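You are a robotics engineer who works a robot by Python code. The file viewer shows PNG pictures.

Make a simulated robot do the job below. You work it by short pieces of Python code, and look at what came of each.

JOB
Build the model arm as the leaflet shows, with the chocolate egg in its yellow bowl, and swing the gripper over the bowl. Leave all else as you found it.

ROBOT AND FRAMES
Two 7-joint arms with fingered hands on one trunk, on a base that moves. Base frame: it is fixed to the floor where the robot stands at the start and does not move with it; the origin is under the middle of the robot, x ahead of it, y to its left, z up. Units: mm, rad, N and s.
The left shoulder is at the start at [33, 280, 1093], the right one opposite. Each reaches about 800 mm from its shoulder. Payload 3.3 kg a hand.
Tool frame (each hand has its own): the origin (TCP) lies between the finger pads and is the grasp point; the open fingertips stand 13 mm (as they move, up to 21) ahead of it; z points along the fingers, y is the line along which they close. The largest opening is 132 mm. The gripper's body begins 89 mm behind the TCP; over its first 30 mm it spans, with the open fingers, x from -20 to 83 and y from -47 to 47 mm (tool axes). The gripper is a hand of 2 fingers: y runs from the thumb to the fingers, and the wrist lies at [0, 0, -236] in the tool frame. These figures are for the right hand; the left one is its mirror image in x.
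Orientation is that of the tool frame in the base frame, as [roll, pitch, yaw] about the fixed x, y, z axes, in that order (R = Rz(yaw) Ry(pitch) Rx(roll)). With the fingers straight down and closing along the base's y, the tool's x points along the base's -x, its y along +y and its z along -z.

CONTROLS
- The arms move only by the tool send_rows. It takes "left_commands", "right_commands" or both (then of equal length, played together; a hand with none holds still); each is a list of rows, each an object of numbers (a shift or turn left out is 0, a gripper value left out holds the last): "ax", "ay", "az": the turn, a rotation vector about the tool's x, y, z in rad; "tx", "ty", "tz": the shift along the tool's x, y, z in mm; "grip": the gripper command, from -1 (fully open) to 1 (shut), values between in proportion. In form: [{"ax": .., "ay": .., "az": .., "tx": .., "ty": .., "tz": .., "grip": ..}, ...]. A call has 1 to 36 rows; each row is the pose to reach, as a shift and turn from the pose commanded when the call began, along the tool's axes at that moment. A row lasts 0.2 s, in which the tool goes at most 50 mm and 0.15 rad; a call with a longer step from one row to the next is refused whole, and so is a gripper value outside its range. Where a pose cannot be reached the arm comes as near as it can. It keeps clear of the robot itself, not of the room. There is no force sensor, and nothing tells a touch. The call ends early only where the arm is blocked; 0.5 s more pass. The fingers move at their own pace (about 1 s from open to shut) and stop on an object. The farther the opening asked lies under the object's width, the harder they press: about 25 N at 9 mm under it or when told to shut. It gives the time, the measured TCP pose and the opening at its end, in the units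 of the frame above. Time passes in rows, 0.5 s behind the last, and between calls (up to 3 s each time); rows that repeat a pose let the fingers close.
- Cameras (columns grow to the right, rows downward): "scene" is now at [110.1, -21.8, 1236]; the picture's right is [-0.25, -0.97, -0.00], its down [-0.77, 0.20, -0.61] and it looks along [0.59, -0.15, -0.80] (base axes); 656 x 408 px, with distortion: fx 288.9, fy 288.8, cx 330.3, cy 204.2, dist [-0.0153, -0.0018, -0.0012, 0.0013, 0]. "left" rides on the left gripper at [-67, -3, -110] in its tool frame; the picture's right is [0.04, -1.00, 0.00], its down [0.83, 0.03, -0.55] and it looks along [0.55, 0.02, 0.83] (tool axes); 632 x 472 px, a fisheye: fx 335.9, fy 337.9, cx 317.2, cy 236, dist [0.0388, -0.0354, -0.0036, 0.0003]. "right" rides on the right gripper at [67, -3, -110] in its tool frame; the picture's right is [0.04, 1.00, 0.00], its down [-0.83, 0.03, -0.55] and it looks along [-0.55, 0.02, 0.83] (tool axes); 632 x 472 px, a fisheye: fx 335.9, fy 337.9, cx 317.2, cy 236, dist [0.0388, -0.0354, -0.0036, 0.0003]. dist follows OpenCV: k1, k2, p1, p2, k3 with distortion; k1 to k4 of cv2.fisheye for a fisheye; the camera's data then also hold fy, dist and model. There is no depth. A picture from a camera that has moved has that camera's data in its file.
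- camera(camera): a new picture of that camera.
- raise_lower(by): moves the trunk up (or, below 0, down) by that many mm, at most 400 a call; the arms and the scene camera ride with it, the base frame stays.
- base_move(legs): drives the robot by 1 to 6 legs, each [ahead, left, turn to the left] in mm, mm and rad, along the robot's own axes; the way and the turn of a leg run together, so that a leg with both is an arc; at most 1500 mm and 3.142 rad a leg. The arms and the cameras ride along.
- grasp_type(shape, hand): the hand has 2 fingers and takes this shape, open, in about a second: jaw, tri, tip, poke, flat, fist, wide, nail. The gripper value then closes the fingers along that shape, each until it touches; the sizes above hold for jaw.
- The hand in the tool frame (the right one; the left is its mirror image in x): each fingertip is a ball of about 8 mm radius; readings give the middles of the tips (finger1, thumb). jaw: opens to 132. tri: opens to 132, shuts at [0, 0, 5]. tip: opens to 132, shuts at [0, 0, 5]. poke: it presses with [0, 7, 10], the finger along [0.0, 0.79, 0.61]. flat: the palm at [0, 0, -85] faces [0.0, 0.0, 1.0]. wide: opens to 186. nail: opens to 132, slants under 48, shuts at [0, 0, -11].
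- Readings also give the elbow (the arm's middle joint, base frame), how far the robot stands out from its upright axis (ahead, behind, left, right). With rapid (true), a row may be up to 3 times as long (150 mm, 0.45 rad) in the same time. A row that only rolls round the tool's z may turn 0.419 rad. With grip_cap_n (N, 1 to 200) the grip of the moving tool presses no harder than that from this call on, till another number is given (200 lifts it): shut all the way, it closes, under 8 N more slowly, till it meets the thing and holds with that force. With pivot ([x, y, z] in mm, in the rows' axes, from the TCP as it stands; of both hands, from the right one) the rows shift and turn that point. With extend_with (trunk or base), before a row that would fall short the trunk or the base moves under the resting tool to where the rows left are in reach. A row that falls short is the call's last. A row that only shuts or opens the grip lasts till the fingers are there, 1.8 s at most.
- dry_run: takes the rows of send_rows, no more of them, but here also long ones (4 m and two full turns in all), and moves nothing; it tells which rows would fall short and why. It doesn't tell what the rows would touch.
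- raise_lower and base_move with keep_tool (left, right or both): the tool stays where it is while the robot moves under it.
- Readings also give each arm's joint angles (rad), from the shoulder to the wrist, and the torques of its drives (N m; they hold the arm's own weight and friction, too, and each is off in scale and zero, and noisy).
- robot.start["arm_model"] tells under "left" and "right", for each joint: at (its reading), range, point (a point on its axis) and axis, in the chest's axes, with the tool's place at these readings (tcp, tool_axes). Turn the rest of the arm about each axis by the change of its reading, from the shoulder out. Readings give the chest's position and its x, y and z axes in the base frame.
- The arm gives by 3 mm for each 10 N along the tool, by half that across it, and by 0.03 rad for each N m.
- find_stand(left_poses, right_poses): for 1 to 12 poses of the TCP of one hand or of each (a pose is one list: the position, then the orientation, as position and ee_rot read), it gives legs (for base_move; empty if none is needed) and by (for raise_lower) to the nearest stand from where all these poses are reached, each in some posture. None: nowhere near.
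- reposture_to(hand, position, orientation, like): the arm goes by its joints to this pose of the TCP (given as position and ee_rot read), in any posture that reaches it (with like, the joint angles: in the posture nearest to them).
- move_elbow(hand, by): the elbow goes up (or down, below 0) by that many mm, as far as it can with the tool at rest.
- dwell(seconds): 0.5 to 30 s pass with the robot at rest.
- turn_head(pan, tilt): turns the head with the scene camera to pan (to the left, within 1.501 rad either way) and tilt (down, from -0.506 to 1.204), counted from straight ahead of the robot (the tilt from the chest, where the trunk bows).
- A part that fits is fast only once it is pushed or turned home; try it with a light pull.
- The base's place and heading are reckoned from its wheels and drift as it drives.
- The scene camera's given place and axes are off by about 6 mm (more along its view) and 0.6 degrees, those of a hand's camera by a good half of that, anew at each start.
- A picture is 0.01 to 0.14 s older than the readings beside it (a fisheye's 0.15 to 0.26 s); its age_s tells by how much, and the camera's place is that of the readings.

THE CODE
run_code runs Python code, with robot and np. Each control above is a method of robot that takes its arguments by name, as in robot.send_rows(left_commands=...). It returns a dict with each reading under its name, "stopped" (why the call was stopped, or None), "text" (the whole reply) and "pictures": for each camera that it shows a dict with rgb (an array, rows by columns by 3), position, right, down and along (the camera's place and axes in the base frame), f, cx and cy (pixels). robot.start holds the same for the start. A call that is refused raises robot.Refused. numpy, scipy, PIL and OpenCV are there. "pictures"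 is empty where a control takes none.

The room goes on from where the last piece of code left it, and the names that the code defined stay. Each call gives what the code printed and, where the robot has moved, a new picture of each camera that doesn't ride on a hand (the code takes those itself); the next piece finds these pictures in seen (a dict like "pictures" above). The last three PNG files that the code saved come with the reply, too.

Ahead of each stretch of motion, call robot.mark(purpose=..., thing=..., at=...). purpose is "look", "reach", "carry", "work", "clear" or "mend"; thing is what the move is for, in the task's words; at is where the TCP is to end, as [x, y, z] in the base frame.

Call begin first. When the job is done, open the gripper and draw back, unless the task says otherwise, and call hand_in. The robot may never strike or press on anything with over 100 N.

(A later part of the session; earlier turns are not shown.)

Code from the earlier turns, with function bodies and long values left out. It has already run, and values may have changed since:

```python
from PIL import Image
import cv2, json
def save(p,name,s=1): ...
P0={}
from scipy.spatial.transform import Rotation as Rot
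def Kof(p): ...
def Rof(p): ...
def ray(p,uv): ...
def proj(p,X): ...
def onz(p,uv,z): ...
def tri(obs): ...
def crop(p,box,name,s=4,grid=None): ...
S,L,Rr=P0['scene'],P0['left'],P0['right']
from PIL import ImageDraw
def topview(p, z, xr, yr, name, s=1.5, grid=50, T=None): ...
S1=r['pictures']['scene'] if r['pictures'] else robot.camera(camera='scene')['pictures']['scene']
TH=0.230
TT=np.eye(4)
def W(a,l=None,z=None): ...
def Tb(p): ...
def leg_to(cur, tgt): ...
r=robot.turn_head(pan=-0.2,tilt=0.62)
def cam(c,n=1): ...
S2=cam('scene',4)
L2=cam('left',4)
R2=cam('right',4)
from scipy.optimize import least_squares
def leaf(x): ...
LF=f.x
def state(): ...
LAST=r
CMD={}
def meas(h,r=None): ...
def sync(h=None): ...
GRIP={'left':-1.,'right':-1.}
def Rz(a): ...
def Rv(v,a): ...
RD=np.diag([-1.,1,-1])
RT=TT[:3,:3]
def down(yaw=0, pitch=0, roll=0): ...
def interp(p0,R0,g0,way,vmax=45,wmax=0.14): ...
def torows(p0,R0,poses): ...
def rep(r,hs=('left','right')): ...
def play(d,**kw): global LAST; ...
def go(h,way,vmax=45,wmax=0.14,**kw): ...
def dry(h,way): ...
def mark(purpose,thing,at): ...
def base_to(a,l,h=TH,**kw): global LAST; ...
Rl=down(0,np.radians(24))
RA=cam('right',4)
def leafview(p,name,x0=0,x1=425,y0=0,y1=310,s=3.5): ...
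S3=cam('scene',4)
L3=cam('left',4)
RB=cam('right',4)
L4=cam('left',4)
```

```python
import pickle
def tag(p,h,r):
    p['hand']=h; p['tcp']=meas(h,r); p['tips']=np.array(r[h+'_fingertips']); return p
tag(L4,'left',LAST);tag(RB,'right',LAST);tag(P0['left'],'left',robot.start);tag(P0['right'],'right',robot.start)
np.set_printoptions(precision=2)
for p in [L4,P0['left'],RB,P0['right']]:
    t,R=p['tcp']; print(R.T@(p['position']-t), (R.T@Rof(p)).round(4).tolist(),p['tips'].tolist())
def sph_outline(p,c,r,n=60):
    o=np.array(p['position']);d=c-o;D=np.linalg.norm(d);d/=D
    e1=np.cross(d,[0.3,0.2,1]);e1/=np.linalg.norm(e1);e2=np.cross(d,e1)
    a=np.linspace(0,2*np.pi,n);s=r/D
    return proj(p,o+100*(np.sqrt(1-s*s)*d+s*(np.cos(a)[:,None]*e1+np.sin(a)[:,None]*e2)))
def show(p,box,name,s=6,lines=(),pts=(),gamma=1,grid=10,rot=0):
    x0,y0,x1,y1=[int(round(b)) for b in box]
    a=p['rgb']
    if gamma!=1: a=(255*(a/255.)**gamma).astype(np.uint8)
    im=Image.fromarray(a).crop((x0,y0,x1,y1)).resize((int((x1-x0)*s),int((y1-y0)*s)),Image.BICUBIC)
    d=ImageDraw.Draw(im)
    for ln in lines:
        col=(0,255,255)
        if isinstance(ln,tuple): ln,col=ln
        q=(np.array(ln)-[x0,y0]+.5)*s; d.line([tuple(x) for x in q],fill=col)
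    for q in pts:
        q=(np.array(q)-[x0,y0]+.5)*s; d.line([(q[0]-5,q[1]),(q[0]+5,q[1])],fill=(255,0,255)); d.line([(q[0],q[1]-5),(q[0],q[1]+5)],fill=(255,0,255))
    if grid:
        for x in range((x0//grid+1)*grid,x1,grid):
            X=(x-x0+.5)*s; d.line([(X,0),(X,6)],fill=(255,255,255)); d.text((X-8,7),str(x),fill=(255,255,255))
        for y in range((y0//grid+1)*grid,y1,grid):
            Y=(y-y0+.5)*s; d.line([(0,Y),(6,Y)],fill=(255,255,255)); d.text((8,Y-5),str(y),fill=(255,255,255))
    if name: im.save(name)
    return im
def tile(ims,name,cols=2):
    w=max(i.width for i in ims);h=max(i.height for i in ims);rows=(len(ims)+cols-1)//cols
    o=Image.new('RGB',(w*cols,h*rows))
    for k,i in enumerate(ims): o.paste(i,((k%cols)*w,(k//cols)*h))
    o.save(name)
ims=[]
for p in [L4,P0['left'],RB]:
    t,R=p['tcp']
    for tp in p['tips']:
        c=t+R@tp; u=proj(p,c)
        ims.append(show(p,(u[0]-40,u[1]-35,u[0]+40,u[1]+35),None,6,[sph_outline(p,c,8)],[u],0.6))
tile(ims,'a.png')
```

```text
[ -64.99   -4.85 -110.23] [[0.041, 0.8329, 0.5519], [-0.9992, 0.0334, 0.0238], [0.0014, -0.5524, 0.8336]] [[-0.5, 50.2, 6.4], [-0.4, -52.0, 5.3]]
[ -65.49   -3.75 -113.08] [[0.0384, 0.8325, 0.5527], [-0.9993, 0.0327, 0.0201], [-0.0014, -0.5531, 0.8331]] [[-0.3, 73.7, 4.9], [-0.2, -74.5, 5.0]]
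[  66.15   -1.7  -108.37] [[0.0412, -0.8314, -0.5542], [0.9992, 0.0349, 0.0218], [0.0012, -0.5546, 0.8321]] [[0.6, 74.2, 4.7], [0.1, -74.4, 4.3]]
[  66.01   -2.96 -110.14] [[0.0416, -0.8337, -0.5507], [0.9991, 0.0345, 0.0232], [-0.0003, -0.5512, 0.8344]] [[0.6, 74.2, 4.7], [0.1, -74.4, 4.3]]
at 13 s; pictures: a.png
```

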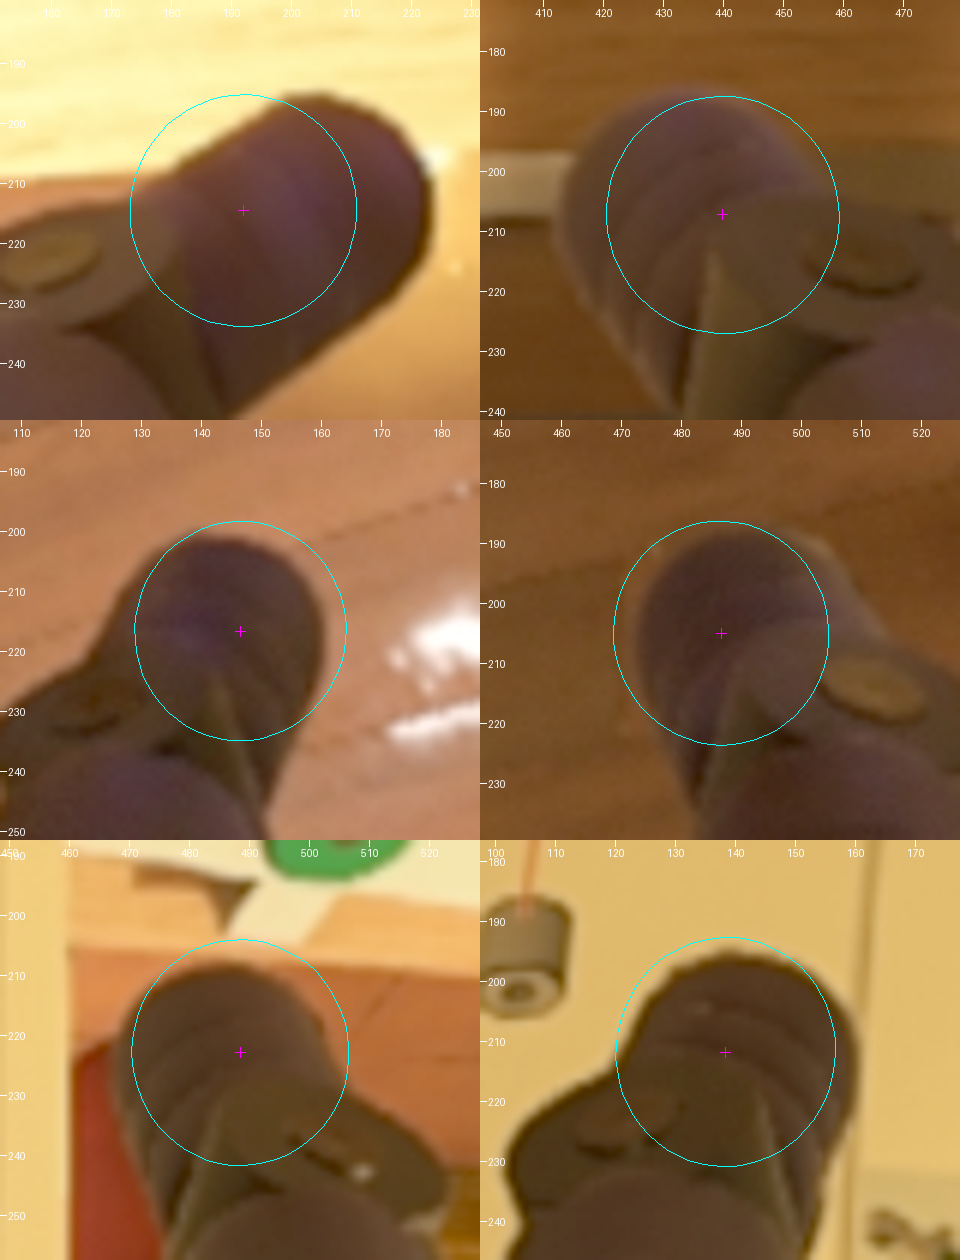

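```python
lib=r'''
def withpose(p,pos,R):
    q=dict(p); q['position']=np.array(pos,float); q['right'],q['down'],q['along']=R[:,0].copy(),R[:,1].copy(),R[:,2].copy(); return q
def delta(p,d):
    R=Rof(p); return withpose(p,np.array(p['position'])+R@d[:3],R@Rot.from_rotvec(d[3:]).as_matrix())
SS=1.25; AR=(0,520); LR=(-900,0)
def gridT(z):
    H=int((AR[1]-AR[0])*SS);Wd=int((LR[1]-LR[0])*SS)
    A,Lq=np.meshgrid(AR[1]-(np.arange(H)+.5)/SS,LR[1]-(np.arange(Wd)+.5)/SS,indexing='ij')
    return A,Lq,W(np.c_[A.ravel(),Lq.ravel(),np.full(A.size,z)])
def rectT(p,z):
    A,Lq,Pw=gridT(z); uv=proj(p,Pw).reshape(A.shape+(2,)).astype(np.float32)
    h,w=p['rgb'].shape[:2]
    front=((Pw-p['position'])@np.array(p['along'])/np.linalg.norm(Pw-p['position'],axis=1)).reshape(A.shape)>0.5
    im=cv2.remap(p['rgb'],uv[...,0],uv[...,1],cv2.INTER_CUBIC).astype(np.float32)
    ok=front&(uv[...,0]>3)&(uv[...,0]<w-4)&(uv[...,1]>3)&(uv[...,1]<h-4)
    du=np.linalg.norm(np.gradient(uv,axis=0),axis=2)*SS; dv=np.linalg.norm(np.gradient(uv,axis=1),axis=2)*SS
    res=np.minimum(du,dv)
    sm=cv2.GaussianBlur(im,(0,0),3)
    wood=(sm[...,0]>75)&(sm[...,1]>0.42*sm[...,0])&(sm[...,1]<1.01*sm[...,0])&(sm[...,2]<0.85*sm[...,1])
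    g=np.log(im[...,1]+0.5*im[...,2]+0.3*im[...,0]+10)
    f=cv2.GaussianBlur(g,(0,0),0.8*SS)-cv2.GaussianBlur(g,(0,0),3*SS)
    return f,ok&wood&(res>0.4),res
def inboard(a,l,m=0): return (a>BOARD[0]-m)&(a<BOARD[1]+m)&(l>BOARD[2]-m)&(l<BOARD[3]+m)
def matchpair(p,q,z,board,search=4,half=16,step=20,cache={}):
    def R_(x):
        k=(id(x['rgb']),tuple(np.round(x['position'],2)),tuple(np.round(x['along'],5)),round(z,2))
        if k not in cache:
            if len(cache)>40: cache.clear()
            cache[k]=rectT(x,z)
        return cache[k]
    f,mf,rf=R_(p); g,mg,rg=R_(q)
    out=[];h=int(half*SS);s=int(search*SS)+1
    for i in range(h+s,f.shape[0]-h-s,int(step*SS)):
        for j in range(h+s,f.shape[1]-h-s,int(step*SS)):
            a=AR[1]-(i+.5)/SS;l=LR[1]-(j+.5)/SS
            if board:
                if not inboard(a,l,-half-1): continue
            elif inboard(a,l,half+12) or (a>275 and l<-370): continue
            if mf[i-h:i+h+1,j-h:j+h+1].mean()<0.99 or mg[i-h:i+h+1,j-h:j+h+1].mean()<0.99: continue
            t=f[i-h:i+h+1,j-h:j+h+1]
            c=cv2.matchTemplate(g[i-h-s:i+h+s+1,j-h-s:j+h+s+1],t,cv2.TM_CCOEFF_NORMED)
            y,x=np.unravel_index(c.argmax(),c.shape)
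            if c[y,x]<0.7 or y in(0,2*s) or x in(0,2*s): continue
            gy=(c[y+1,x]-c[y-1,x])/2;gx=(c[y,x+1]-c[y,x-1])/2
            Hh=-np.array([[c[y+1,x]-2*c[y,x]+c[y-1,x],(c[y+1,x+1]+c[y-1,x-1]-c[y+1,x-1]-c[y-1,x+1])/4],[0,c[y,x+1]-2*c[y,x]+c[y,x-1]]]);Hh[1,0]=Hh[0,1]
            ev,E=np.linalg.eigh(Hh)
            if ev[0]<=1e-4: continue
            d=np.linalg.solve(Hh,[gy,gx])
            if np.abs(d).max()>1: continue
            d=(d+[y-s,x-s])/SS
            sig=np.sqrt((1.03-c[y,x])/ev/40)/SS+0.12/min(rf[i,j],rg[i,j],1.2)
            Wm=(E/sig).T
            out.append(np.r_[proj(p,W(a,l,z)),proj(q,W(a-d[0],l-d[1],z)),Wm.ravel(),board,a,l])
    return np.array(out).reshape(-1,11)
def camray(p,uv): return np.atleast_2d(ray(p,uv))@Rof(p)
def pairres(p,q,m,zt,zb,c1,c2):
    z=np.where(m[:,8]>0,zb,zt)
    def pl(x,c):
        v=c@Rof(x).T; return x['position']+v*((z-x['position'][2])/v[:,2])[:,None]
    d=((pl(p,c1)-pl(q,c2))@RT)[:,:2]
    return np.einsum('nij,nj->ni',m[:,4:8].reshape(-1,2,2),d).ravel()
'''
exec(lib); open('lib1.py','w').write(lib)
S4=cam('scene',4)
ims=[topview(p,762,(0,520),(-700,0),None,0.95,50,TT) for p in [S3,L3,L4,Rr,S2,S4]]
tile(ims,'a.png')
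```

```text
at 13 s; pictures: a.png
```

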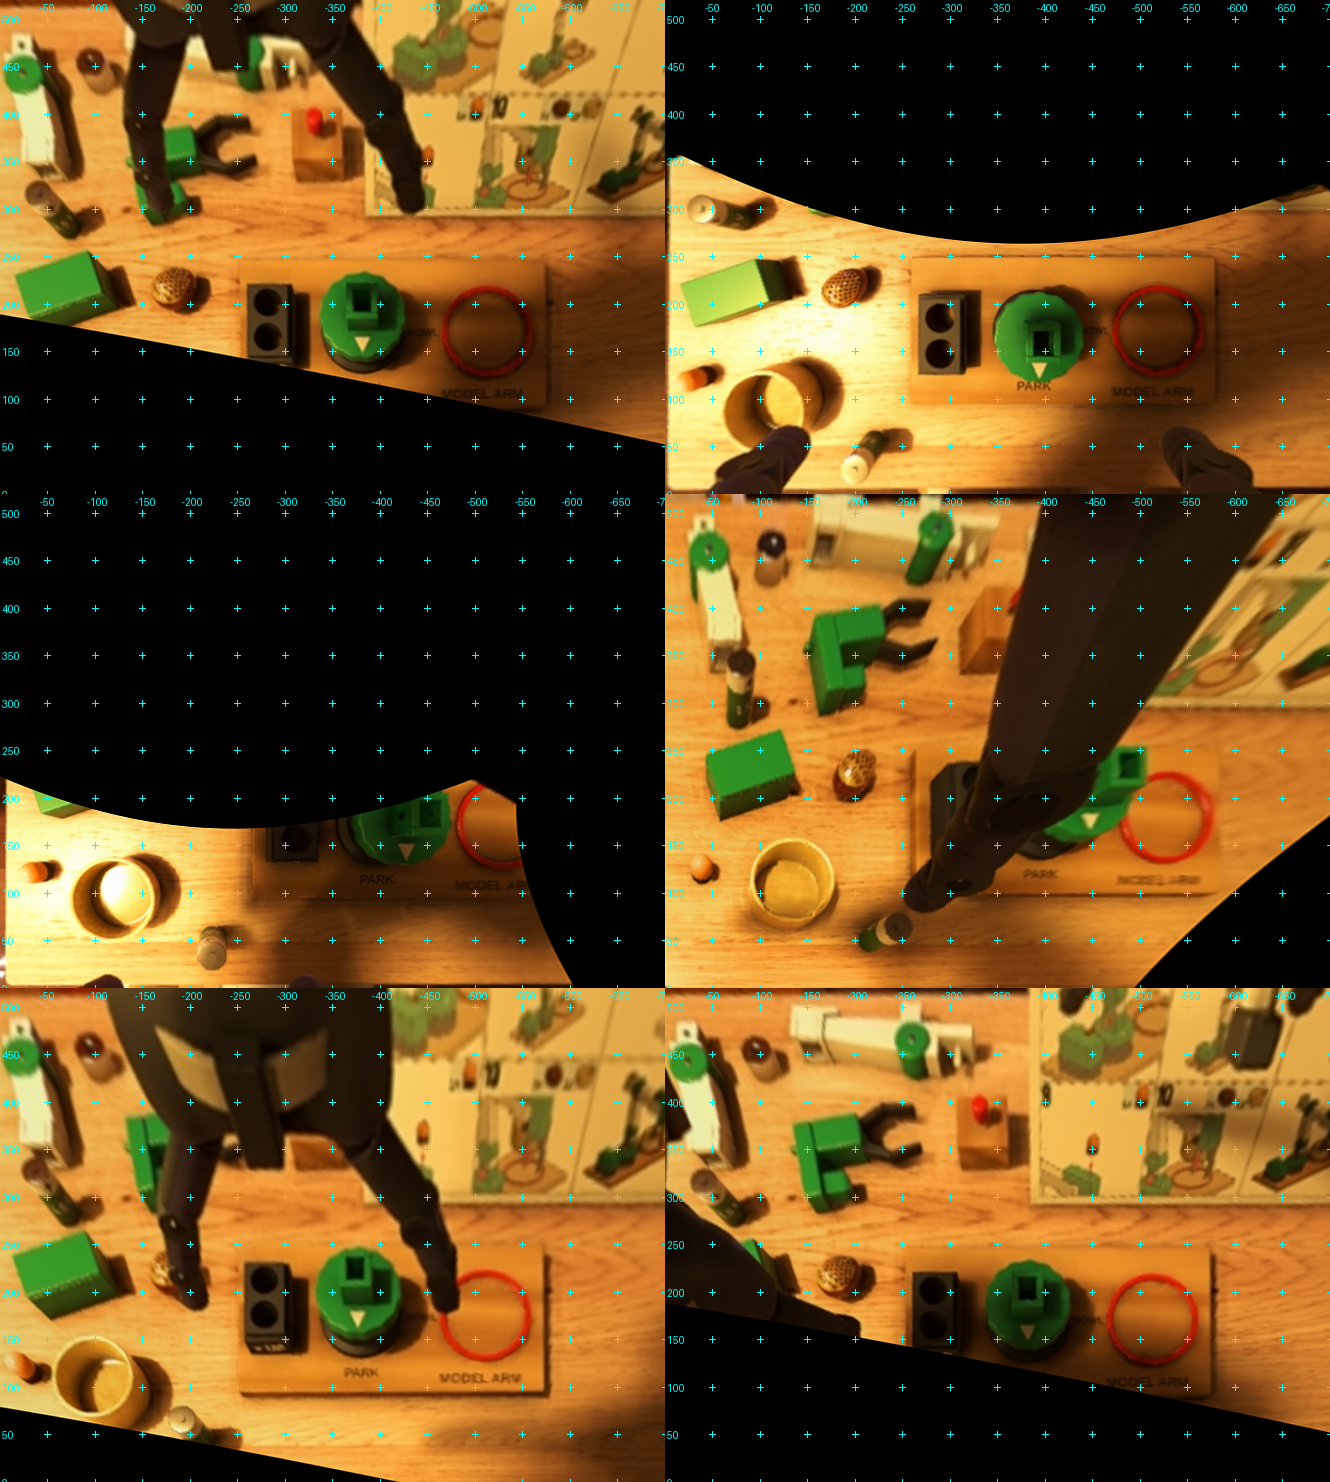

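```python
lib2=r'''
def orth(M):
    u,s,vt=np.linalg.svd(M); return u@vt
MOUNT={'left':(np.array([-66.8,-3.1,-110.2]),orth(np.array([[0.040,-0.9992,0.0],[0.8328,0.0335,-0.5527],[0.5524,0.022,0.8334]]).T)),
       'right':(np.array([66.8,-3.1,-110.2]),orth(np.array([[0.040,0.9992,0.0],[-0.8328,0.0335,-0.5527],[-0.5524,0.022,0.8334]]).T))}
TIPOBS={'left':[([0,74,5],(144.5,217.5)),([0,-74.5,5],(488.5,205))],'right':[([0,74,5],(483.5,224)),([0,-74.5,5],(145,211.5))]}
def epoch_apply(p,e):
    Rr_=Rz(e[2]); c=W(0,-300,0)
    return withpose(p,c+Rr_@(np.array(p['position'])-c)+[e[0],e[1],0],Rr_@Rof(p))
def toolcam(h,d=None):
    return delta(withpose(P0[h],*MOUNT[h]),MD[h] if d is None else d)
def refined(v):
    return epoch_apply(delta(delta(v['p'],MD[v['cam']]),v['d']),EP[v['ep']])
def ba(names,pairs,free_glob=True,verbose=True):
    global ZT,ZB
    cams=['left','right','scene']; eps=[e for e in EP if e!=EP0]
    def pack():
        x=[VW[n]['d'] for n in names]
        if free_glob: x+=[MD[c] for c in cams]+[EP[e] for e in eps]+[[ZT,ZB]]
        return np.concatenate(x)
    def unpack(x):
        global ZT,ZB
        k=0
        for n in names: VW[n]['d']=x[k:k+6].copy();k+=6
        if free_glob:
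            for c in cams: MD[c]=x[k:k+6].copy();k+=6
            for e in eps: EP[e]=x[k:k+3].copy();k+=3
            ZT,ZB=x[k:k+2]
    pre={k:(camray(VW[k[0]]['p'],MT[k][:,0:2]),camray(VW[k[1]]['p'],MT[k][:,2:4])) for k in pairs if len(MT[k])}
    used=set(n for k in pre for n in k)
    def fun(x,split=False):
        unpack(x); P={n:refined(VW[n]) for n in used}
        rs=[pairres(P[k[0]],P[k[1]],MT[k],ZT,ZB,*pre[k]) for k in pre]
        if split: return dict(zip(pre,rs))
        r=np.concatenate(rs) if rs else np.zeros(0)
        r=np.sign(r)*np.sqrt(2*1.5**2*np.log1p(r**2/(2*1.5**2)))*0.6
        pr=[VW[n]['d']/(np.array([.9]*3+[.002]*3)*VW[n].get('loose',1)) for n in names]
        if free_glob:
            pr+=[MD[c]/np.array(([2,2,2.5]+[.004]*3) if c!='scene' else ([4,4,6]+[.007]*3)) for c in cams]+[EP[e]/[8,8,.012] for e in eps]
            for h in TIPOBS:
                tc=toolcam(h); pr+=[(proj(tc,X)-uv)/1.5 for X,uv in TIPOBS[h]]
        return np.concatenate([r]+pr)
    x0=pack(); sc=np.where(np.abs(x0)>-1,1.0,1.0)
    f=least_squares(fun,x0,x_scale='jac',max_nfev=25); unpack(f.x)
    if verbose:
        for k,r in fun(f.x,True).items(): print(k,len(r)//2,'med|r| %.2f'%np.median(np.abs(r)),end='; ')
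        print()
    return f
def domatch(a,b,search=4):
    p,q=refined(VW[a]),refined(VW[b])
    MT[(a,b)]=np.vstack([matchpair(p,q,ZT,0,search),matchpair(p,q,ZB,1,search,12,14)])
    return len(MT[(a,b)])
'''
exec(lib2); open('lib2.py','w').write(lib2)
BOARD=(95,250,-575,-262); ZT=760.; ZB=770.
MD={c:np.zeros(6) for c in ['left','right','scene']}; EP={0:np.zeros(3),1:np.zeros(3),2:np.zeros(3)}; EP0=2
VW={};MT={}
def addv(n,p,c,ep): VW[n]=dict(p=p,cam=c,ep=ep,d=np.zeros(6))
for n,p,c,e in [('S',S,'scene',0),('S1',S1,'scene',0),('L',L,'left',0),('Rr',Rr,'right',0),('S2',S2,'scene',1),('L2',L2,'left',1),('R2',R2,'right',1),('S3',S3,'scene',2),('L3',L3,'left',2),('L4',L4,'left',2),('RA',RA,'right',2),('RB',RB,'right',2)]: addv(n,p,c,e)
for h in TIPOBS: print([proj(toolcam(h),X)-uv for X,uv in TIPOBS[h]])
import itertools,time
t0=time.time()
names=list(VW)
for a,b in itertools.combinations(names,2): domatch(a,b,12)
pairs=[k for k in MT if len(MT[k])>=4]
print({k:len(MT[k]) for k in pairs},time.time()-t0)
f=ba(names,pairs); print(ZT,ZB,MD,EP,time.time()-t0)
```

```text
[array([1.93, 5.86]), array([2.13, 6.4 ])]
[array([ 4.47, -0.64]), array([-1.23, -0.1 ])]
{('S', 'S1'): 22, ('S', 'L'): 17, ('S', 'Rr'): 19, ('S', 'L2'): 7, ('S', 'L4'): 7, ('S1', 'L'): 15, ('S1', 'Rr'): 22, ('S1', 'L2'): 9, ('S1', 'L3'): 4, ('S1', 'L4'): 5, ('L', 'Rr'): 16, ('L', 'L2'): 11, ('L', 'L3'): 5, ('L', 'L4'): 10, ('Rr', 'S2'): 27, ('Rr', 'L2'): 30, ('Rr', 'R2'): 17, ('Rr', 'S3'): 21, ('Rr', 'L3'): 36, ('Rr', 'L4'): 36, ('Rr', 'RB'): 12, ('S2', 'L2'): 77, ('S2', 'R2'): 82, ('S2', 'S3'): 58, ('S2', 'L3'): 55, ('S2', 'L4'): 28, ('L2', 'R2'): 61, ('L2', 'S3'): 15, ('L2', 'L3'): 57, ('L2', 'L4'): 41, ('R2', 'S3'): 119, ('R2', 'L3'): 52, ('R2', 'L4'): 16, ('R2', 'RB'): 5, ('S3', 'L3'): 66, ('S3', 'RB'):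 16, ('L3', 'L4'): 33} 11.328061580657959
('S', 'S1') 22 med|r| 0.34; ('S', 'L') 17 med|r| 0.52; ('S', 'Rr') 19 med|r| 0.42; ('S', 'L2') 7 med|r| 0.38; ('S', 'L4') 7 med|r| 0.23; ('S1', 'L') 15 med|r| 0.20; ('S1', 'Rr') 22 med|r| 0.28; ('S1', 'L2') 9 med|r| 0.58; ('S1', 'L3') 4 med|r| 0.52; ('S1', 'L4') 5 med|r| 0.42; ('L', 'Rr') 16 med|r| 0.17; ('L', 'L2') 11 med|r| 0.23; ('L', 'L3') 5 med|r| 0.35; ('L', 'L4') 10 med|r| 0.18; ('Rr', 'S2') 27 med|r| 0.27; ('Rr', 'L2') 30 med|r| 0.28; ('Rr', 'R2') 17 med|r| 0.29; ('Rr', 'S3') 21 med|r| 0.55; ('Rr', 'L3') 36 med|r| 0.29; ('Rr', 'L4') 36 med|r| 0.26; ('Rr', 'RB') 12 med|r| 0.35; ('S2', 'L2') 77 med|r| 0.31; ('S2', 'R2') 82 med|r| 0.29; ('S2', 'S3') 58 med|r| 0.19; ('S2', 'L3') 55 med|r| 0.32; ('S2', 'L4') 28 med|r| 0.23; ('L2', 'R2') 61 med|r| 0.35; ('L2', 'S3') 15 med|r| 0.29; ('L2', 'L3') 57 med|r| 0.37; ('L2', 'L4') 41 med|r| 0.24; ('R2', 'S3') 119 med|r| 0.30; ('R2', 'L3') 52 med|r| 0.28; ('R2', 'L4') 16 med|r| 0.44; ('R2', 'RB') 5 med|r| 0.20; ('S3', 'L3') 66 med|r| 0.43; ('S3', 'RB') 16 med|r| 0.43; ('L3', 'L4') 33 med|r| 0.32; 
761.8633245544478 776.3155993283412 {'left': array([ 0.05,  3.24, -0.42,  0.  ,  0.01, -0.  ]), 'right': array([ 1.25, -0.38, -1.89, -0.  , -0.  , -0.  ]), 'scene': array([ 4.27, -0.48, 12.44,  0.  , -0.  , -0.  ])} {0: array([ 3.92, -6.35,  0.  ]), 1: array([ 1.47, -0.59, -0.  ]), 2: array([0., 0., 0.])} 20.21773624420166
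at 13 s; pictures: none, as the robot has not moved
```

```python
for a,b in itertools.combinations(names,2): domatch(a,b,3)
pairs=[k for k in MT if len(MT[k])>=4]
f=ba(names,pairs,verbose=False); print(ZT,ZB,{k:np.round(v,4).tolist() for k,v in MD.items()},EP, sum(len(MT[k]) for k in pairs))
for n in names: print(n,np.round(VW[n]['d'],4).tolist())
def RV(n): return refined(VW[n])
def circ(c,r,n=48,ax=(0,0,1)):
    ax=np.array(ax,float);ax/=np.linalg.norm(ax);e1=np.cross(ax,[0.3,0.9,0.1]);e1/=np.linalg.norm(e1);e2=np.cross(ax,e1)
    a=np.linspace(0,2*np.pi,n); return np.array(c)+r*(np.cos(a)[:,None]*e1+np.sin(a)[:,None]*e2)
def look(n,X,half=35,s=6,lines=(),pts=(),gamma=0.7,name=None):
    p=RV(n) if isinstance(n,str) else n; u=proj(p,W(X))
    ls=[(proj(p,W(l[0])),l[1]) if isinstance(l,tuple) else proj(p,W(l)) for l in lines]
    return show(p,(u[0]-half,u[1]-half,u[0]+half,u[1]+half),name,s,ls,[proj(p,W(q)) for q in pts],gamma)
tile([look(n,(48,-222,790),35,6) for n in ['L3','L4','Rr','L2']]+[look(n,(172,-297,795),52,4,gamma=0.5) for n in ['L3','L4','S2','S3','R2']],'a.png',3)
```

```text
761.7027951704282 776.090772263961 {'left': [0.5017, 3.1609, -0.9255, 0.0039, 0.0036, -0.0022], 'right': [1.4591, -0.4412, -1.693, -0.0017, -0.0021, -0.0008], 'scene': [5.0808, -0.3098, 12.8008, 0.0045, -0.0052, -0.0012]} {0: array([ 4.34, -7.15,  0.  ]), 1: array([ 1.46, -0.77, -0.  ]), 2: array([0., 0., 0.])} 1354
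S [0.5221, 0.1298, -0.081, 0.0003, -0.0008, 0.0006]
S1 [-0.2051, 0.123, 0.5135, -0.0009, -0.001, -0.0003]
L [0.0529, -0.0937, -0.5908, -0.0003, -0.0016, -0.0001]
Rr [0.6256, -0.0617, -0.4826, -0.0012, -0.001, -0.0008]
S2 [-0.4028, -0.5983, -0.0985, -0.0004, 0.0007, -0.0005]
L2 [0.6432, 0.6867, -0.2819, -0.0005, 0.0015, 0.0007]
R2 [0.2705, -0.4289, 0.8786, 0.0007, 0.0018, 0.0008]
S3 [0.3446, 0.3314, -0.0471, 0.0013, 0.0007, 0.0001]
L3 [0.61, 0.4898, 0.6907, 0.0002, 0.0008, -0.0002]
L4 [-0.9757, -0.6611, -0.7944, 0.0017, 0.0005, -0.0013]
RA [0.0, -0.0, -0.0, -0.0, 0.0, -0.0]
RB [0.0538, -0.2021, 0.1662, 0.0004, -0.0007, -0.0]
at 13 s; pictures: a.png
```

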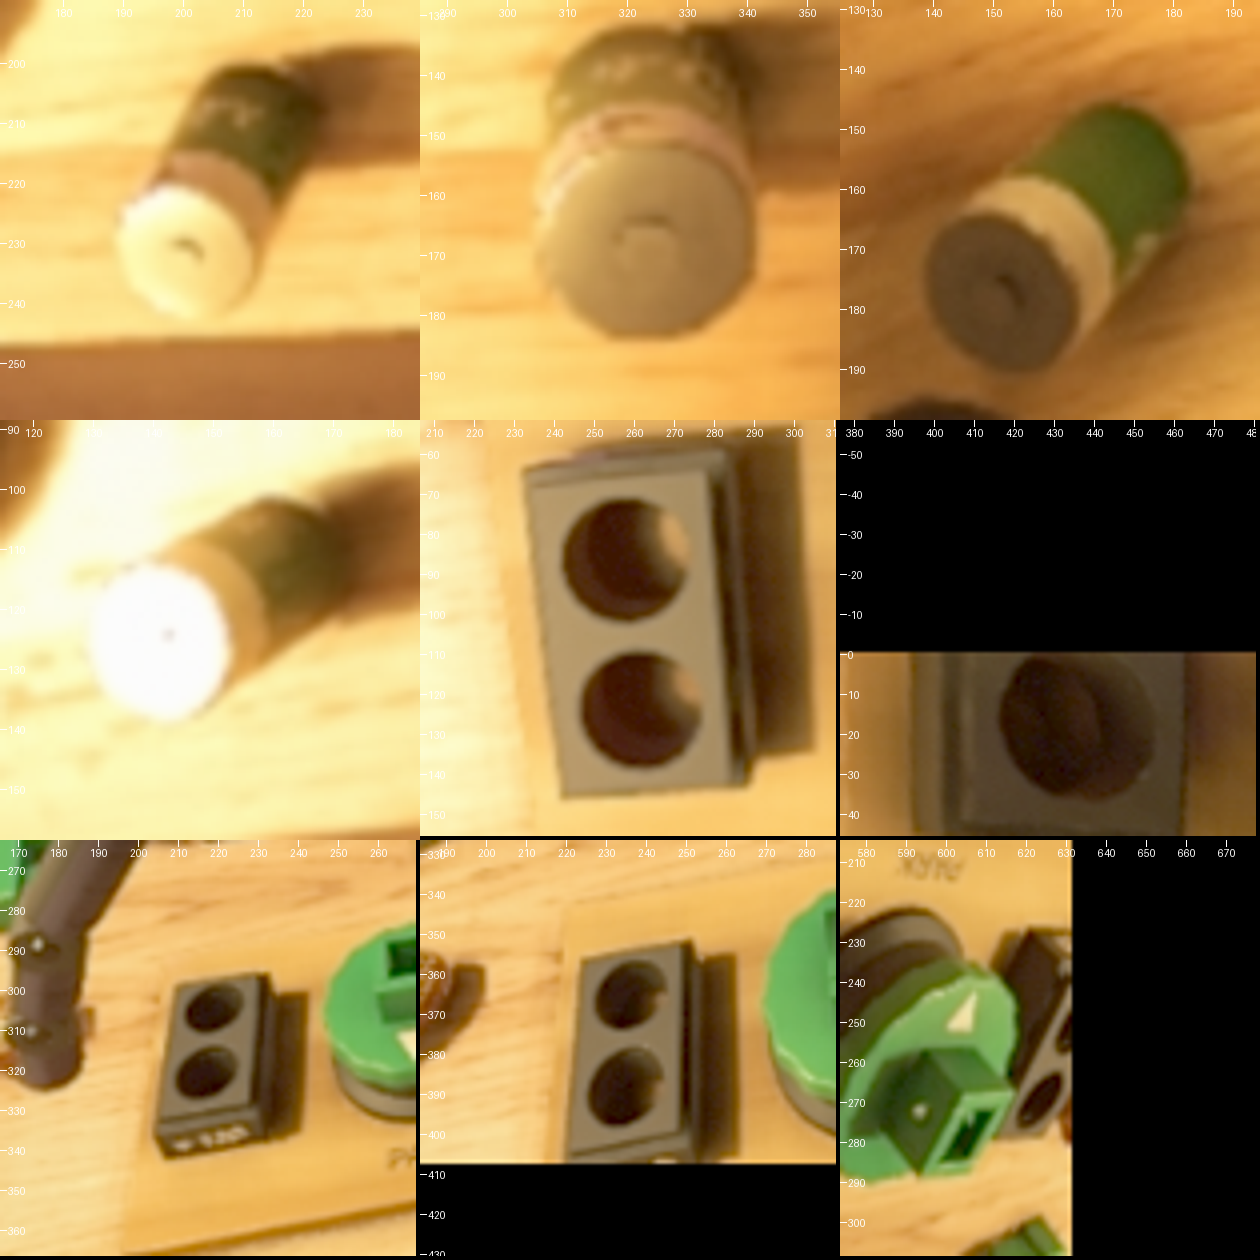

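```python
def triT(obs):
    X,e=tri([(RV(n) if isinstance(n,str) else n,uv) for n,uv in obs]); return Tb(X),e
def onzT(n,uv,z): return Tb(onz(RV(n) if isinstance(n,str) else n,uv,z))
B1,e=triT([('L3',(200.3,231.3)),('L4',(323,167.5)),('Rr',(151.5,177)),('L2',(141.5,125.3))]);print(B1,e)
H1,e=triT([('L3',(261.5,123.7)),('L4',(435.5,17.5)),('S2',(216.7,320.5)),('S3',(233.8,387.8))]);print(H1,e)
H2,e=triT([('L3',(257.8,86.2)),('S2',(219,304.3)),('S3',(236,365))]);print(H2,e)
addv('S4',S4,'scene',2); VW['S4']['d']=VW['S3']['d'].copy()
ls=[circ(B1,12.7),circ([B1[0],B1[1],ZT],12.7)]
ims=[look(n,B1-[0,0,20],35,6,ls) for n in ['L3','L4']]+[look(n,(172,-297,795),52,4,[circ(H1,14),circ(H2,14)],gamma=0.5) for n in ['L3']]
ims+=[look(n,(284,-77,790),30,7) for n in ['L3','Rr','S','S1','S2','S3']]
tile(ims,'a.png',3)
```

```text
[  52.21 -223.24  808.53] [0.4, 0.3, 0.2, 0.3]
[ 155.68 -298.17  804.06] [1.1, 0.8, 0.1, 0.6]
[ 188.86 -298.52  803.51] [0.4, 0.2, 0.3]
at 13 s; pictures: a.png
```

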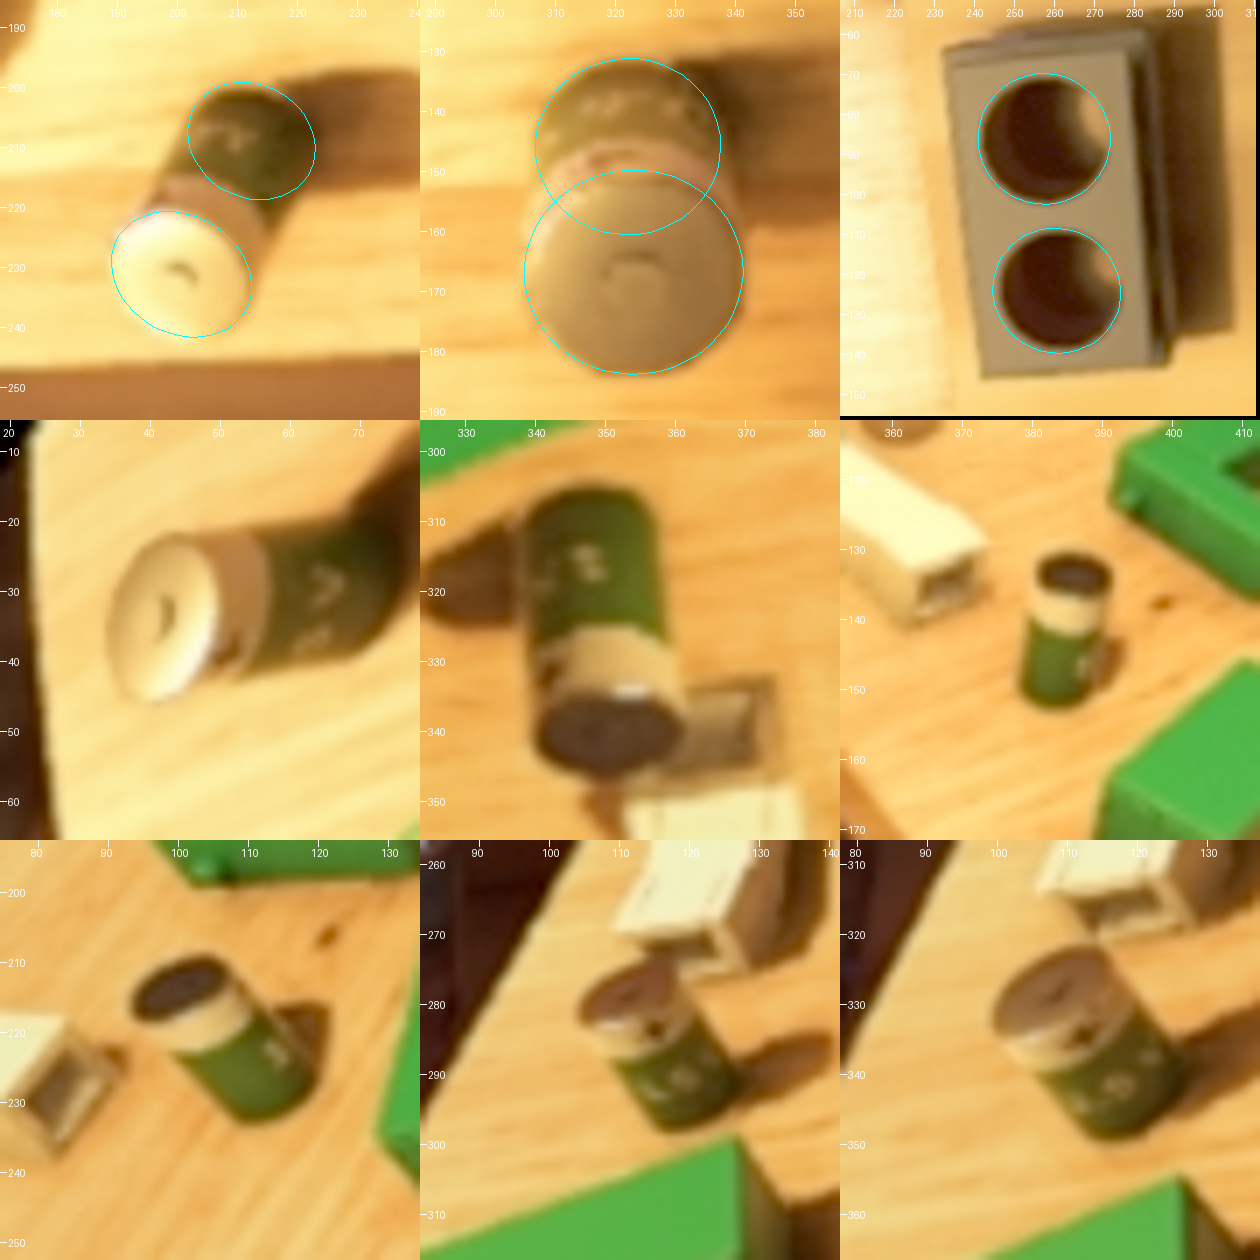

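```python
lib3=r'''
KEY=['L3','L4','Rr','L2','R2','S3','S2','RB']
CUREP=2
def tcpmap(n):
    v=VW[n];p=refined(v);tc=toolcam(v['cam']);R=Rof(p)@Rof(tc).T
    return p['position']-R@tc['position'],R
def loc(c,n,keys=None,search=4,N=3,verbose=True):
    p=cam(c,N); addv(n,p,c,CUREP)
    if c in CMD: VW[n]['cmd']=CMD[c]; VW[n]['meas']=meas(c); VW[n]['tips']=np.array(LAST[c+'_fingertips']); VW[n]['open']=LAST[c+'_opening']
    return reloc(n,keys,search,verbose)
def reloc(n,keys=None,search=4,verbose=True):
    c=VW[n]['cam']
    ks=[k for k in (keys or KEY) if k!=n]
    for k in ks: domatch(k,n,search)
    prs=[(k,n) for k in ks if len(MT[(k,n)])>=3]
    if prs: ba([n],prs,False,False)
    if verbose:
        print(n,'matches',{k[0]:len(MT[k]) for k in prs},'d',np.round(VW[n]['d'][:3],2),np.round(VW[n]['d'][3:],4).tolist())
        if 'cmd' in VW[n]:
            t,R=tcpmap(n); cm=VW[n]['cmd']
            print('  tcp map',Tb(t),'minus cmd',(t-cm[0])@RT,'rot',np.round(Rot.from_matrix(R@cm[1].T).as_rotvec()@RT,4).tolist())
    return RV(n)
def gopen(w): return 1-2*w/132.
def fullba():
    nm=list(VW); prs=[k for k in MT if len(MT[k])>=4 and k[0] in VW and k[1] in VW]
    ba(nm,prs,True,False); print(ZT,ZB,{k:np.round(v,4).tolist() for k,v in MD.items()})
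'''
exec(lib3); open('lib3.py','w').write(lib3)
t,R=tcpmap('L4'); off=(t-CMD['left'][0])@RT; print(off,Rot.from_matrix(R@CMD['left'][1].T).as_rotvec().tolist())
mark('reach','battery',W(52.2,-223.2,802))
go('left',[(W(54,-223.2,850),down(0),gopen(52),30),(W(52.2,-223.2,803),down(0),gopen(48),20)])
p=loc('left','L5'); save(p,'a.png',2)
print(LAST['left_fingertips'])
t,R=tcpmap('L5')
ls=[proj(p,W(circ(B1,12.9)))]+[sph_outline(p,t+R@x,8) for x in VW['L5']['tips']]
show(p,(200,130,440,290),'b.png',5,ls,[proj(p,t)],0.7)
```

```text
[-0.34  0.47 -0.31] [0.001274710725502261, 0.00010902028397929731, -0.0010584982483570868]
stopped: None t 15.1
left pos(T) [  51.85 -222.48  801.6 ] err(T) [-0.35  0.72 -1.4 ] roterr [0.002, 0.002, -0.001] open 46.5 q [2.039, 0.209, -1.913, 2.459, -1.112, 0.063, -0.946]
L5 matches {'L3': 6, 'L4': 9, 'Rr': 6, 'L2': 5} d [-0.73  0.14 -0.73] [-0.0006, -0.0016, 0.0001]
  tcp map [  51.83 -221.92  803.64] minus cmd [-0.37  1.28  0.64] rot [0.0032, 0.002, -0.0027]
[[0.9, 29.6, 4.4], [0.1, -30.5, 4.0]]
at 15 s; pictures: scene, a.png, b.png
```

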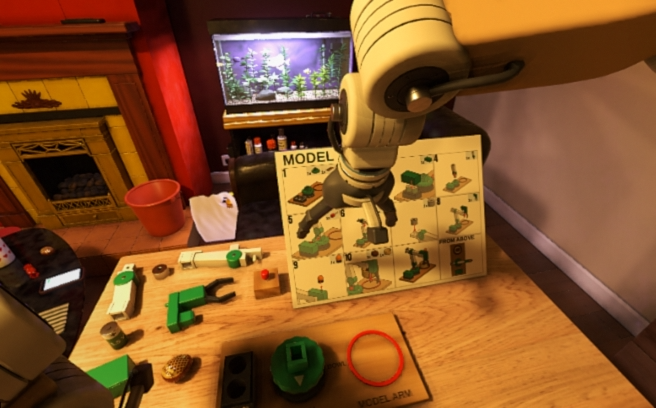

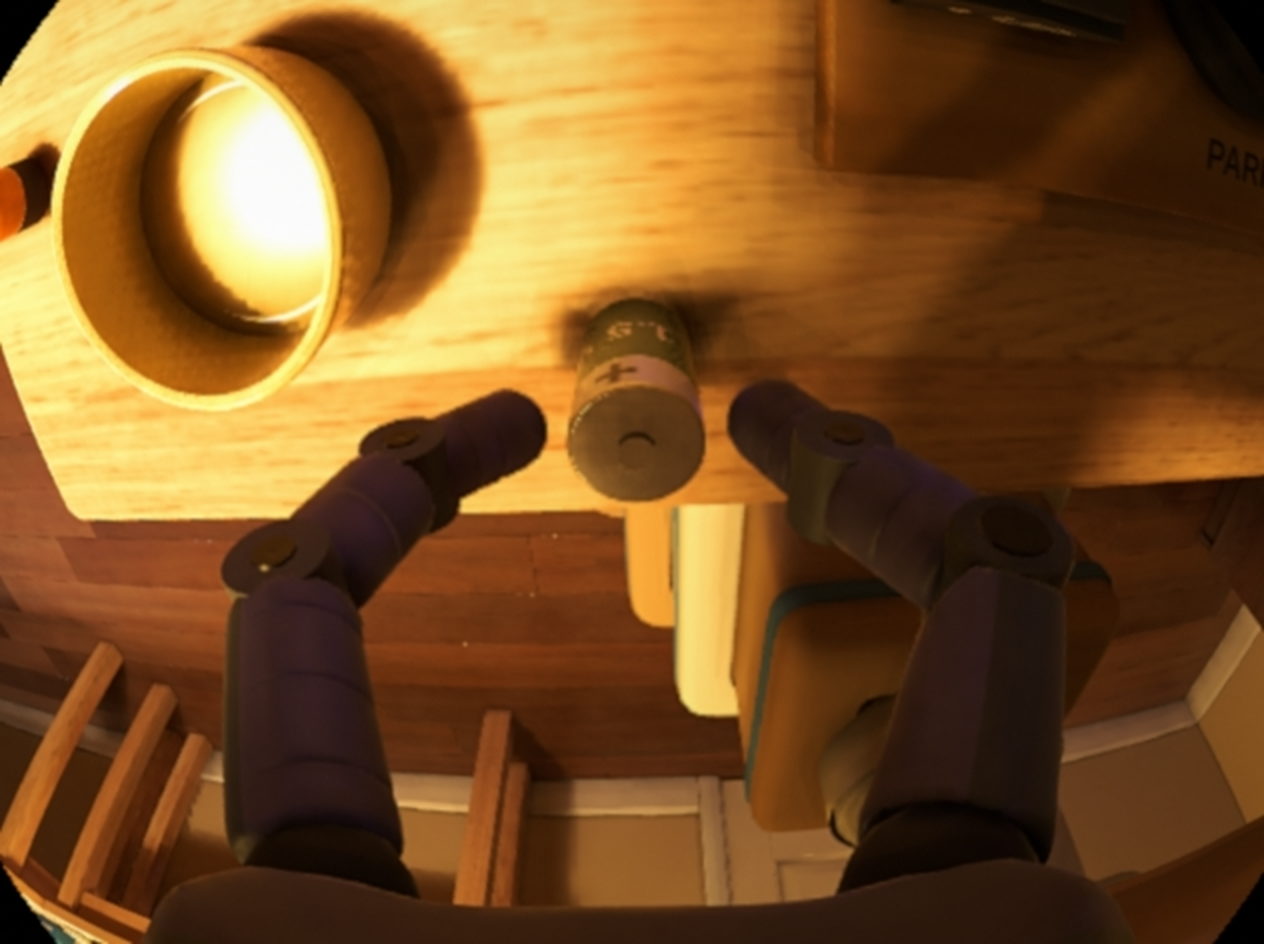

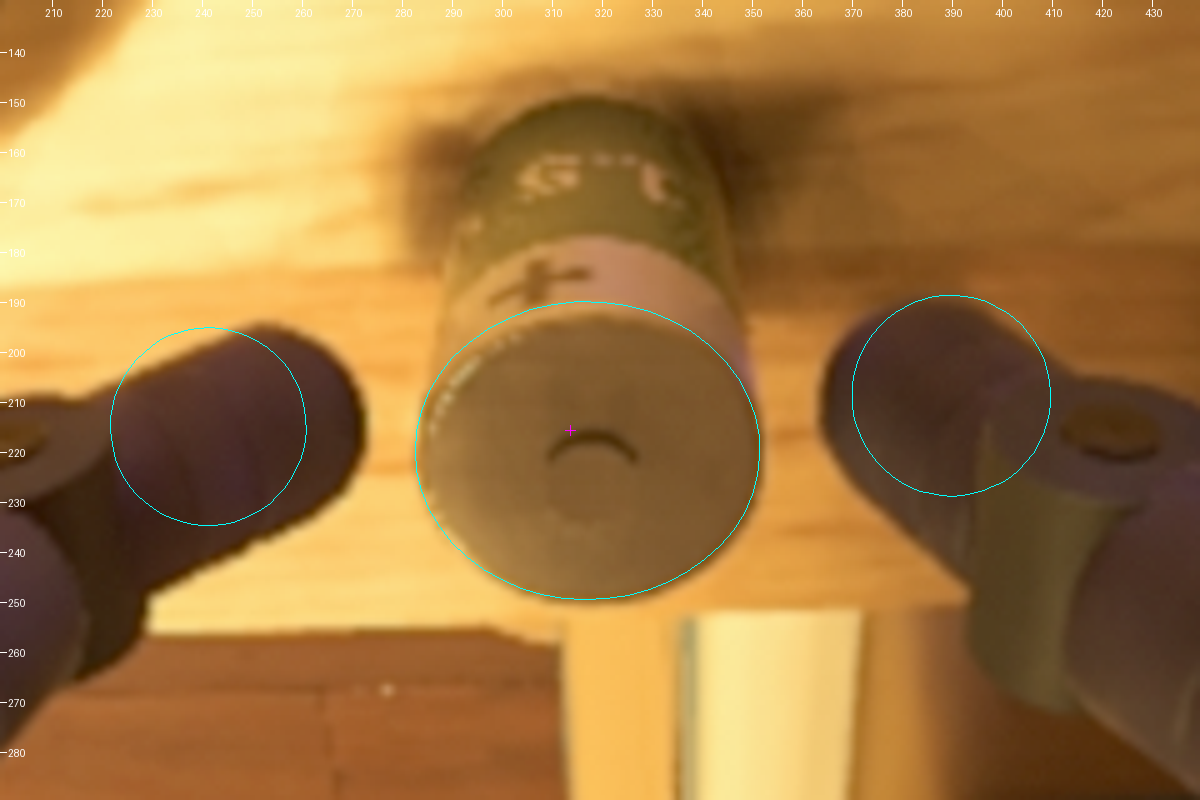

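```python
def grip(h,g,**kw):
    return play({h:[(CMD[h][0],CMD[h][1],g)]},**kw)
grip('left',1.0)
print(LAST['left_fingertips'])
p=loc('left','L6')
t,R=tcpmap('L6')
ls=[proj(p,W(circ(B1,12.9))),proj(p,W(circ([B1[0],B1[1],ZT],12.9)))]+[sph_outline(p,t+R@x,8) for x in VW['L6']['tips']]
show(p,(200,130,440,290),'b.png',5,ls,[proj(p,t)],0.7)
```

```text
stopped: None t 17.0
left pos(T) [  51.87 -222.38  801.7 ] err(T) [-0.33  0.82 -1.3 ] roterr [-0.0, 0.002, -0.001] open 23.5 q [2.039, 0.211, -1.913, 2.459, -1.112, 0.061, -0.946]
[[-0.5, 18.4, 3.8], [0.7, -15.6, 2.8]]
L6 matches {'L3': 6, 'L4': 10, 'Rr': 6, 'L2': 4} d [-0.01  0.15  0.38] [-0.0005, -0.0008, 0.0011]
  tcp map [  51.29 -222.6   802.77] minus cmd [-0.91  0.6  -0.23] rot [0.0015, 0.0015, -0.003]
at 17 s; pictures: scene, b.png
```

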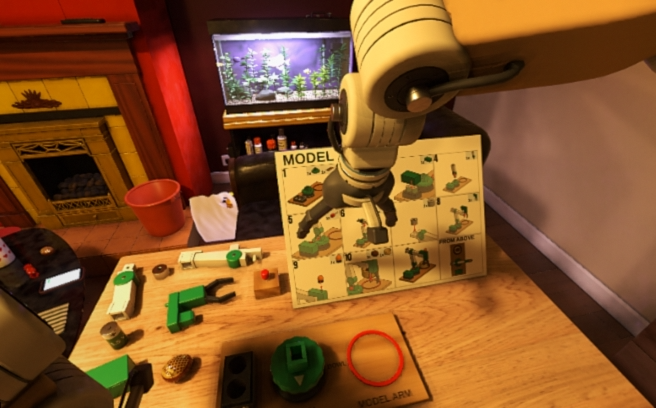

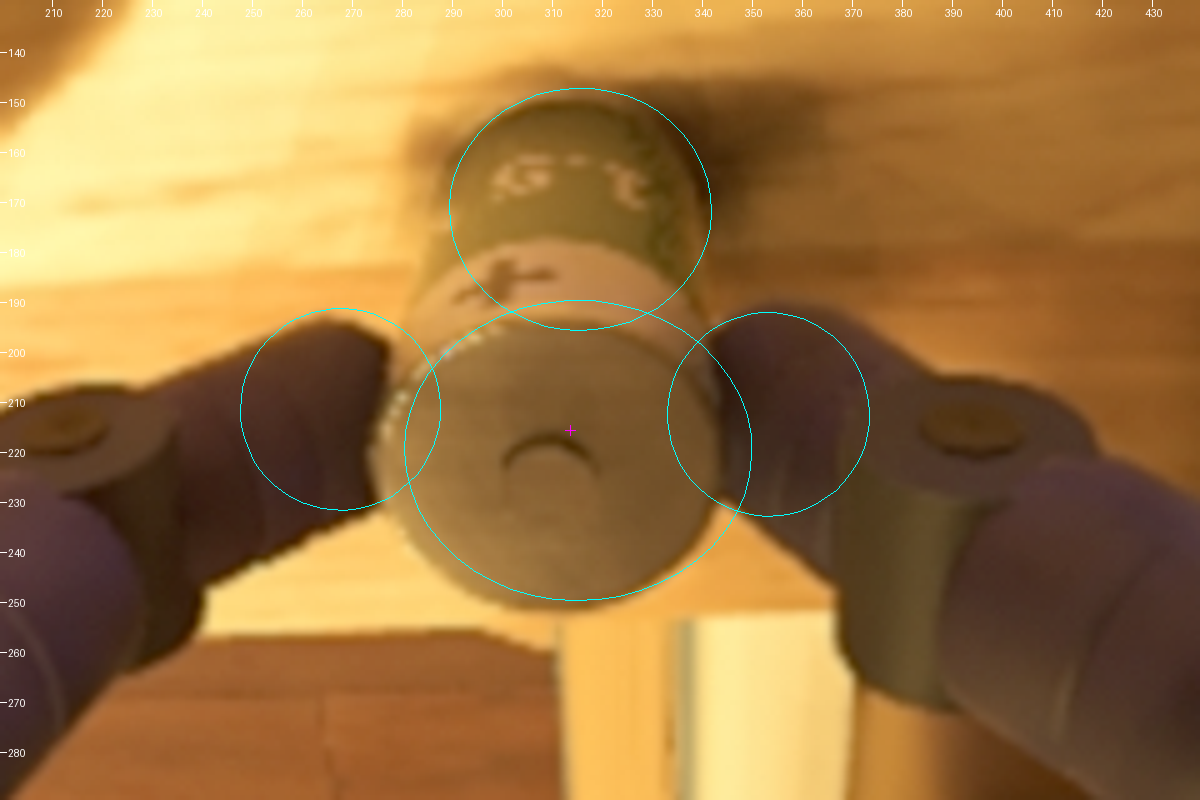

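```python
mark('carry','battery',W(H1[0],H1[1]-2,825))
go('left',[(W(54,-224,835),down(0),1,18),(W(100,-258,864),down(0),1,30),(W(H1[0],H1[1]-2.5,860),down(0),1,30),(W(H1[0],H1[1]-2.5,852),down(0),1,10)])
KEY+=['L5']
p=loc('left','L7'); save(p,'a.png',2)
t,R=tcpmap('L7')
ls=[proj(p,W(circ(H1,13.6))),proj(p,W(circ(H2,13.6)))]
show(p,(220,60,420,270),'b.png',5,ls,[proj(p,t)],0.55)
```

```text
stopped: None t 19.3
left pos(T) [ 156.71 -300.54  851.3 ] err(T) [ 1.04  0.13 -0.7 ] roterr [0.002, 0.004, -0.001] open 23.4 q [2.124, 0.042, -1.906, 1.847, -1.138, 0.386, -1.335]
L7 matches {'L3': 17, 'L4': 13, 'Rr': 11, 'L2': 32, 'R2': 12, 'S2': 18} d [ 0.63  0.61 -0.71] [-0.0034, -0.0029, 0.0012]
  tcp map [ 155.32 -300.53  851.49] minus cmd [-0.36  0.14 -0.51] rot [0.0048, 0.0052, -0.0025]
at 19 s; pictures: scene, a.png, b.png
```

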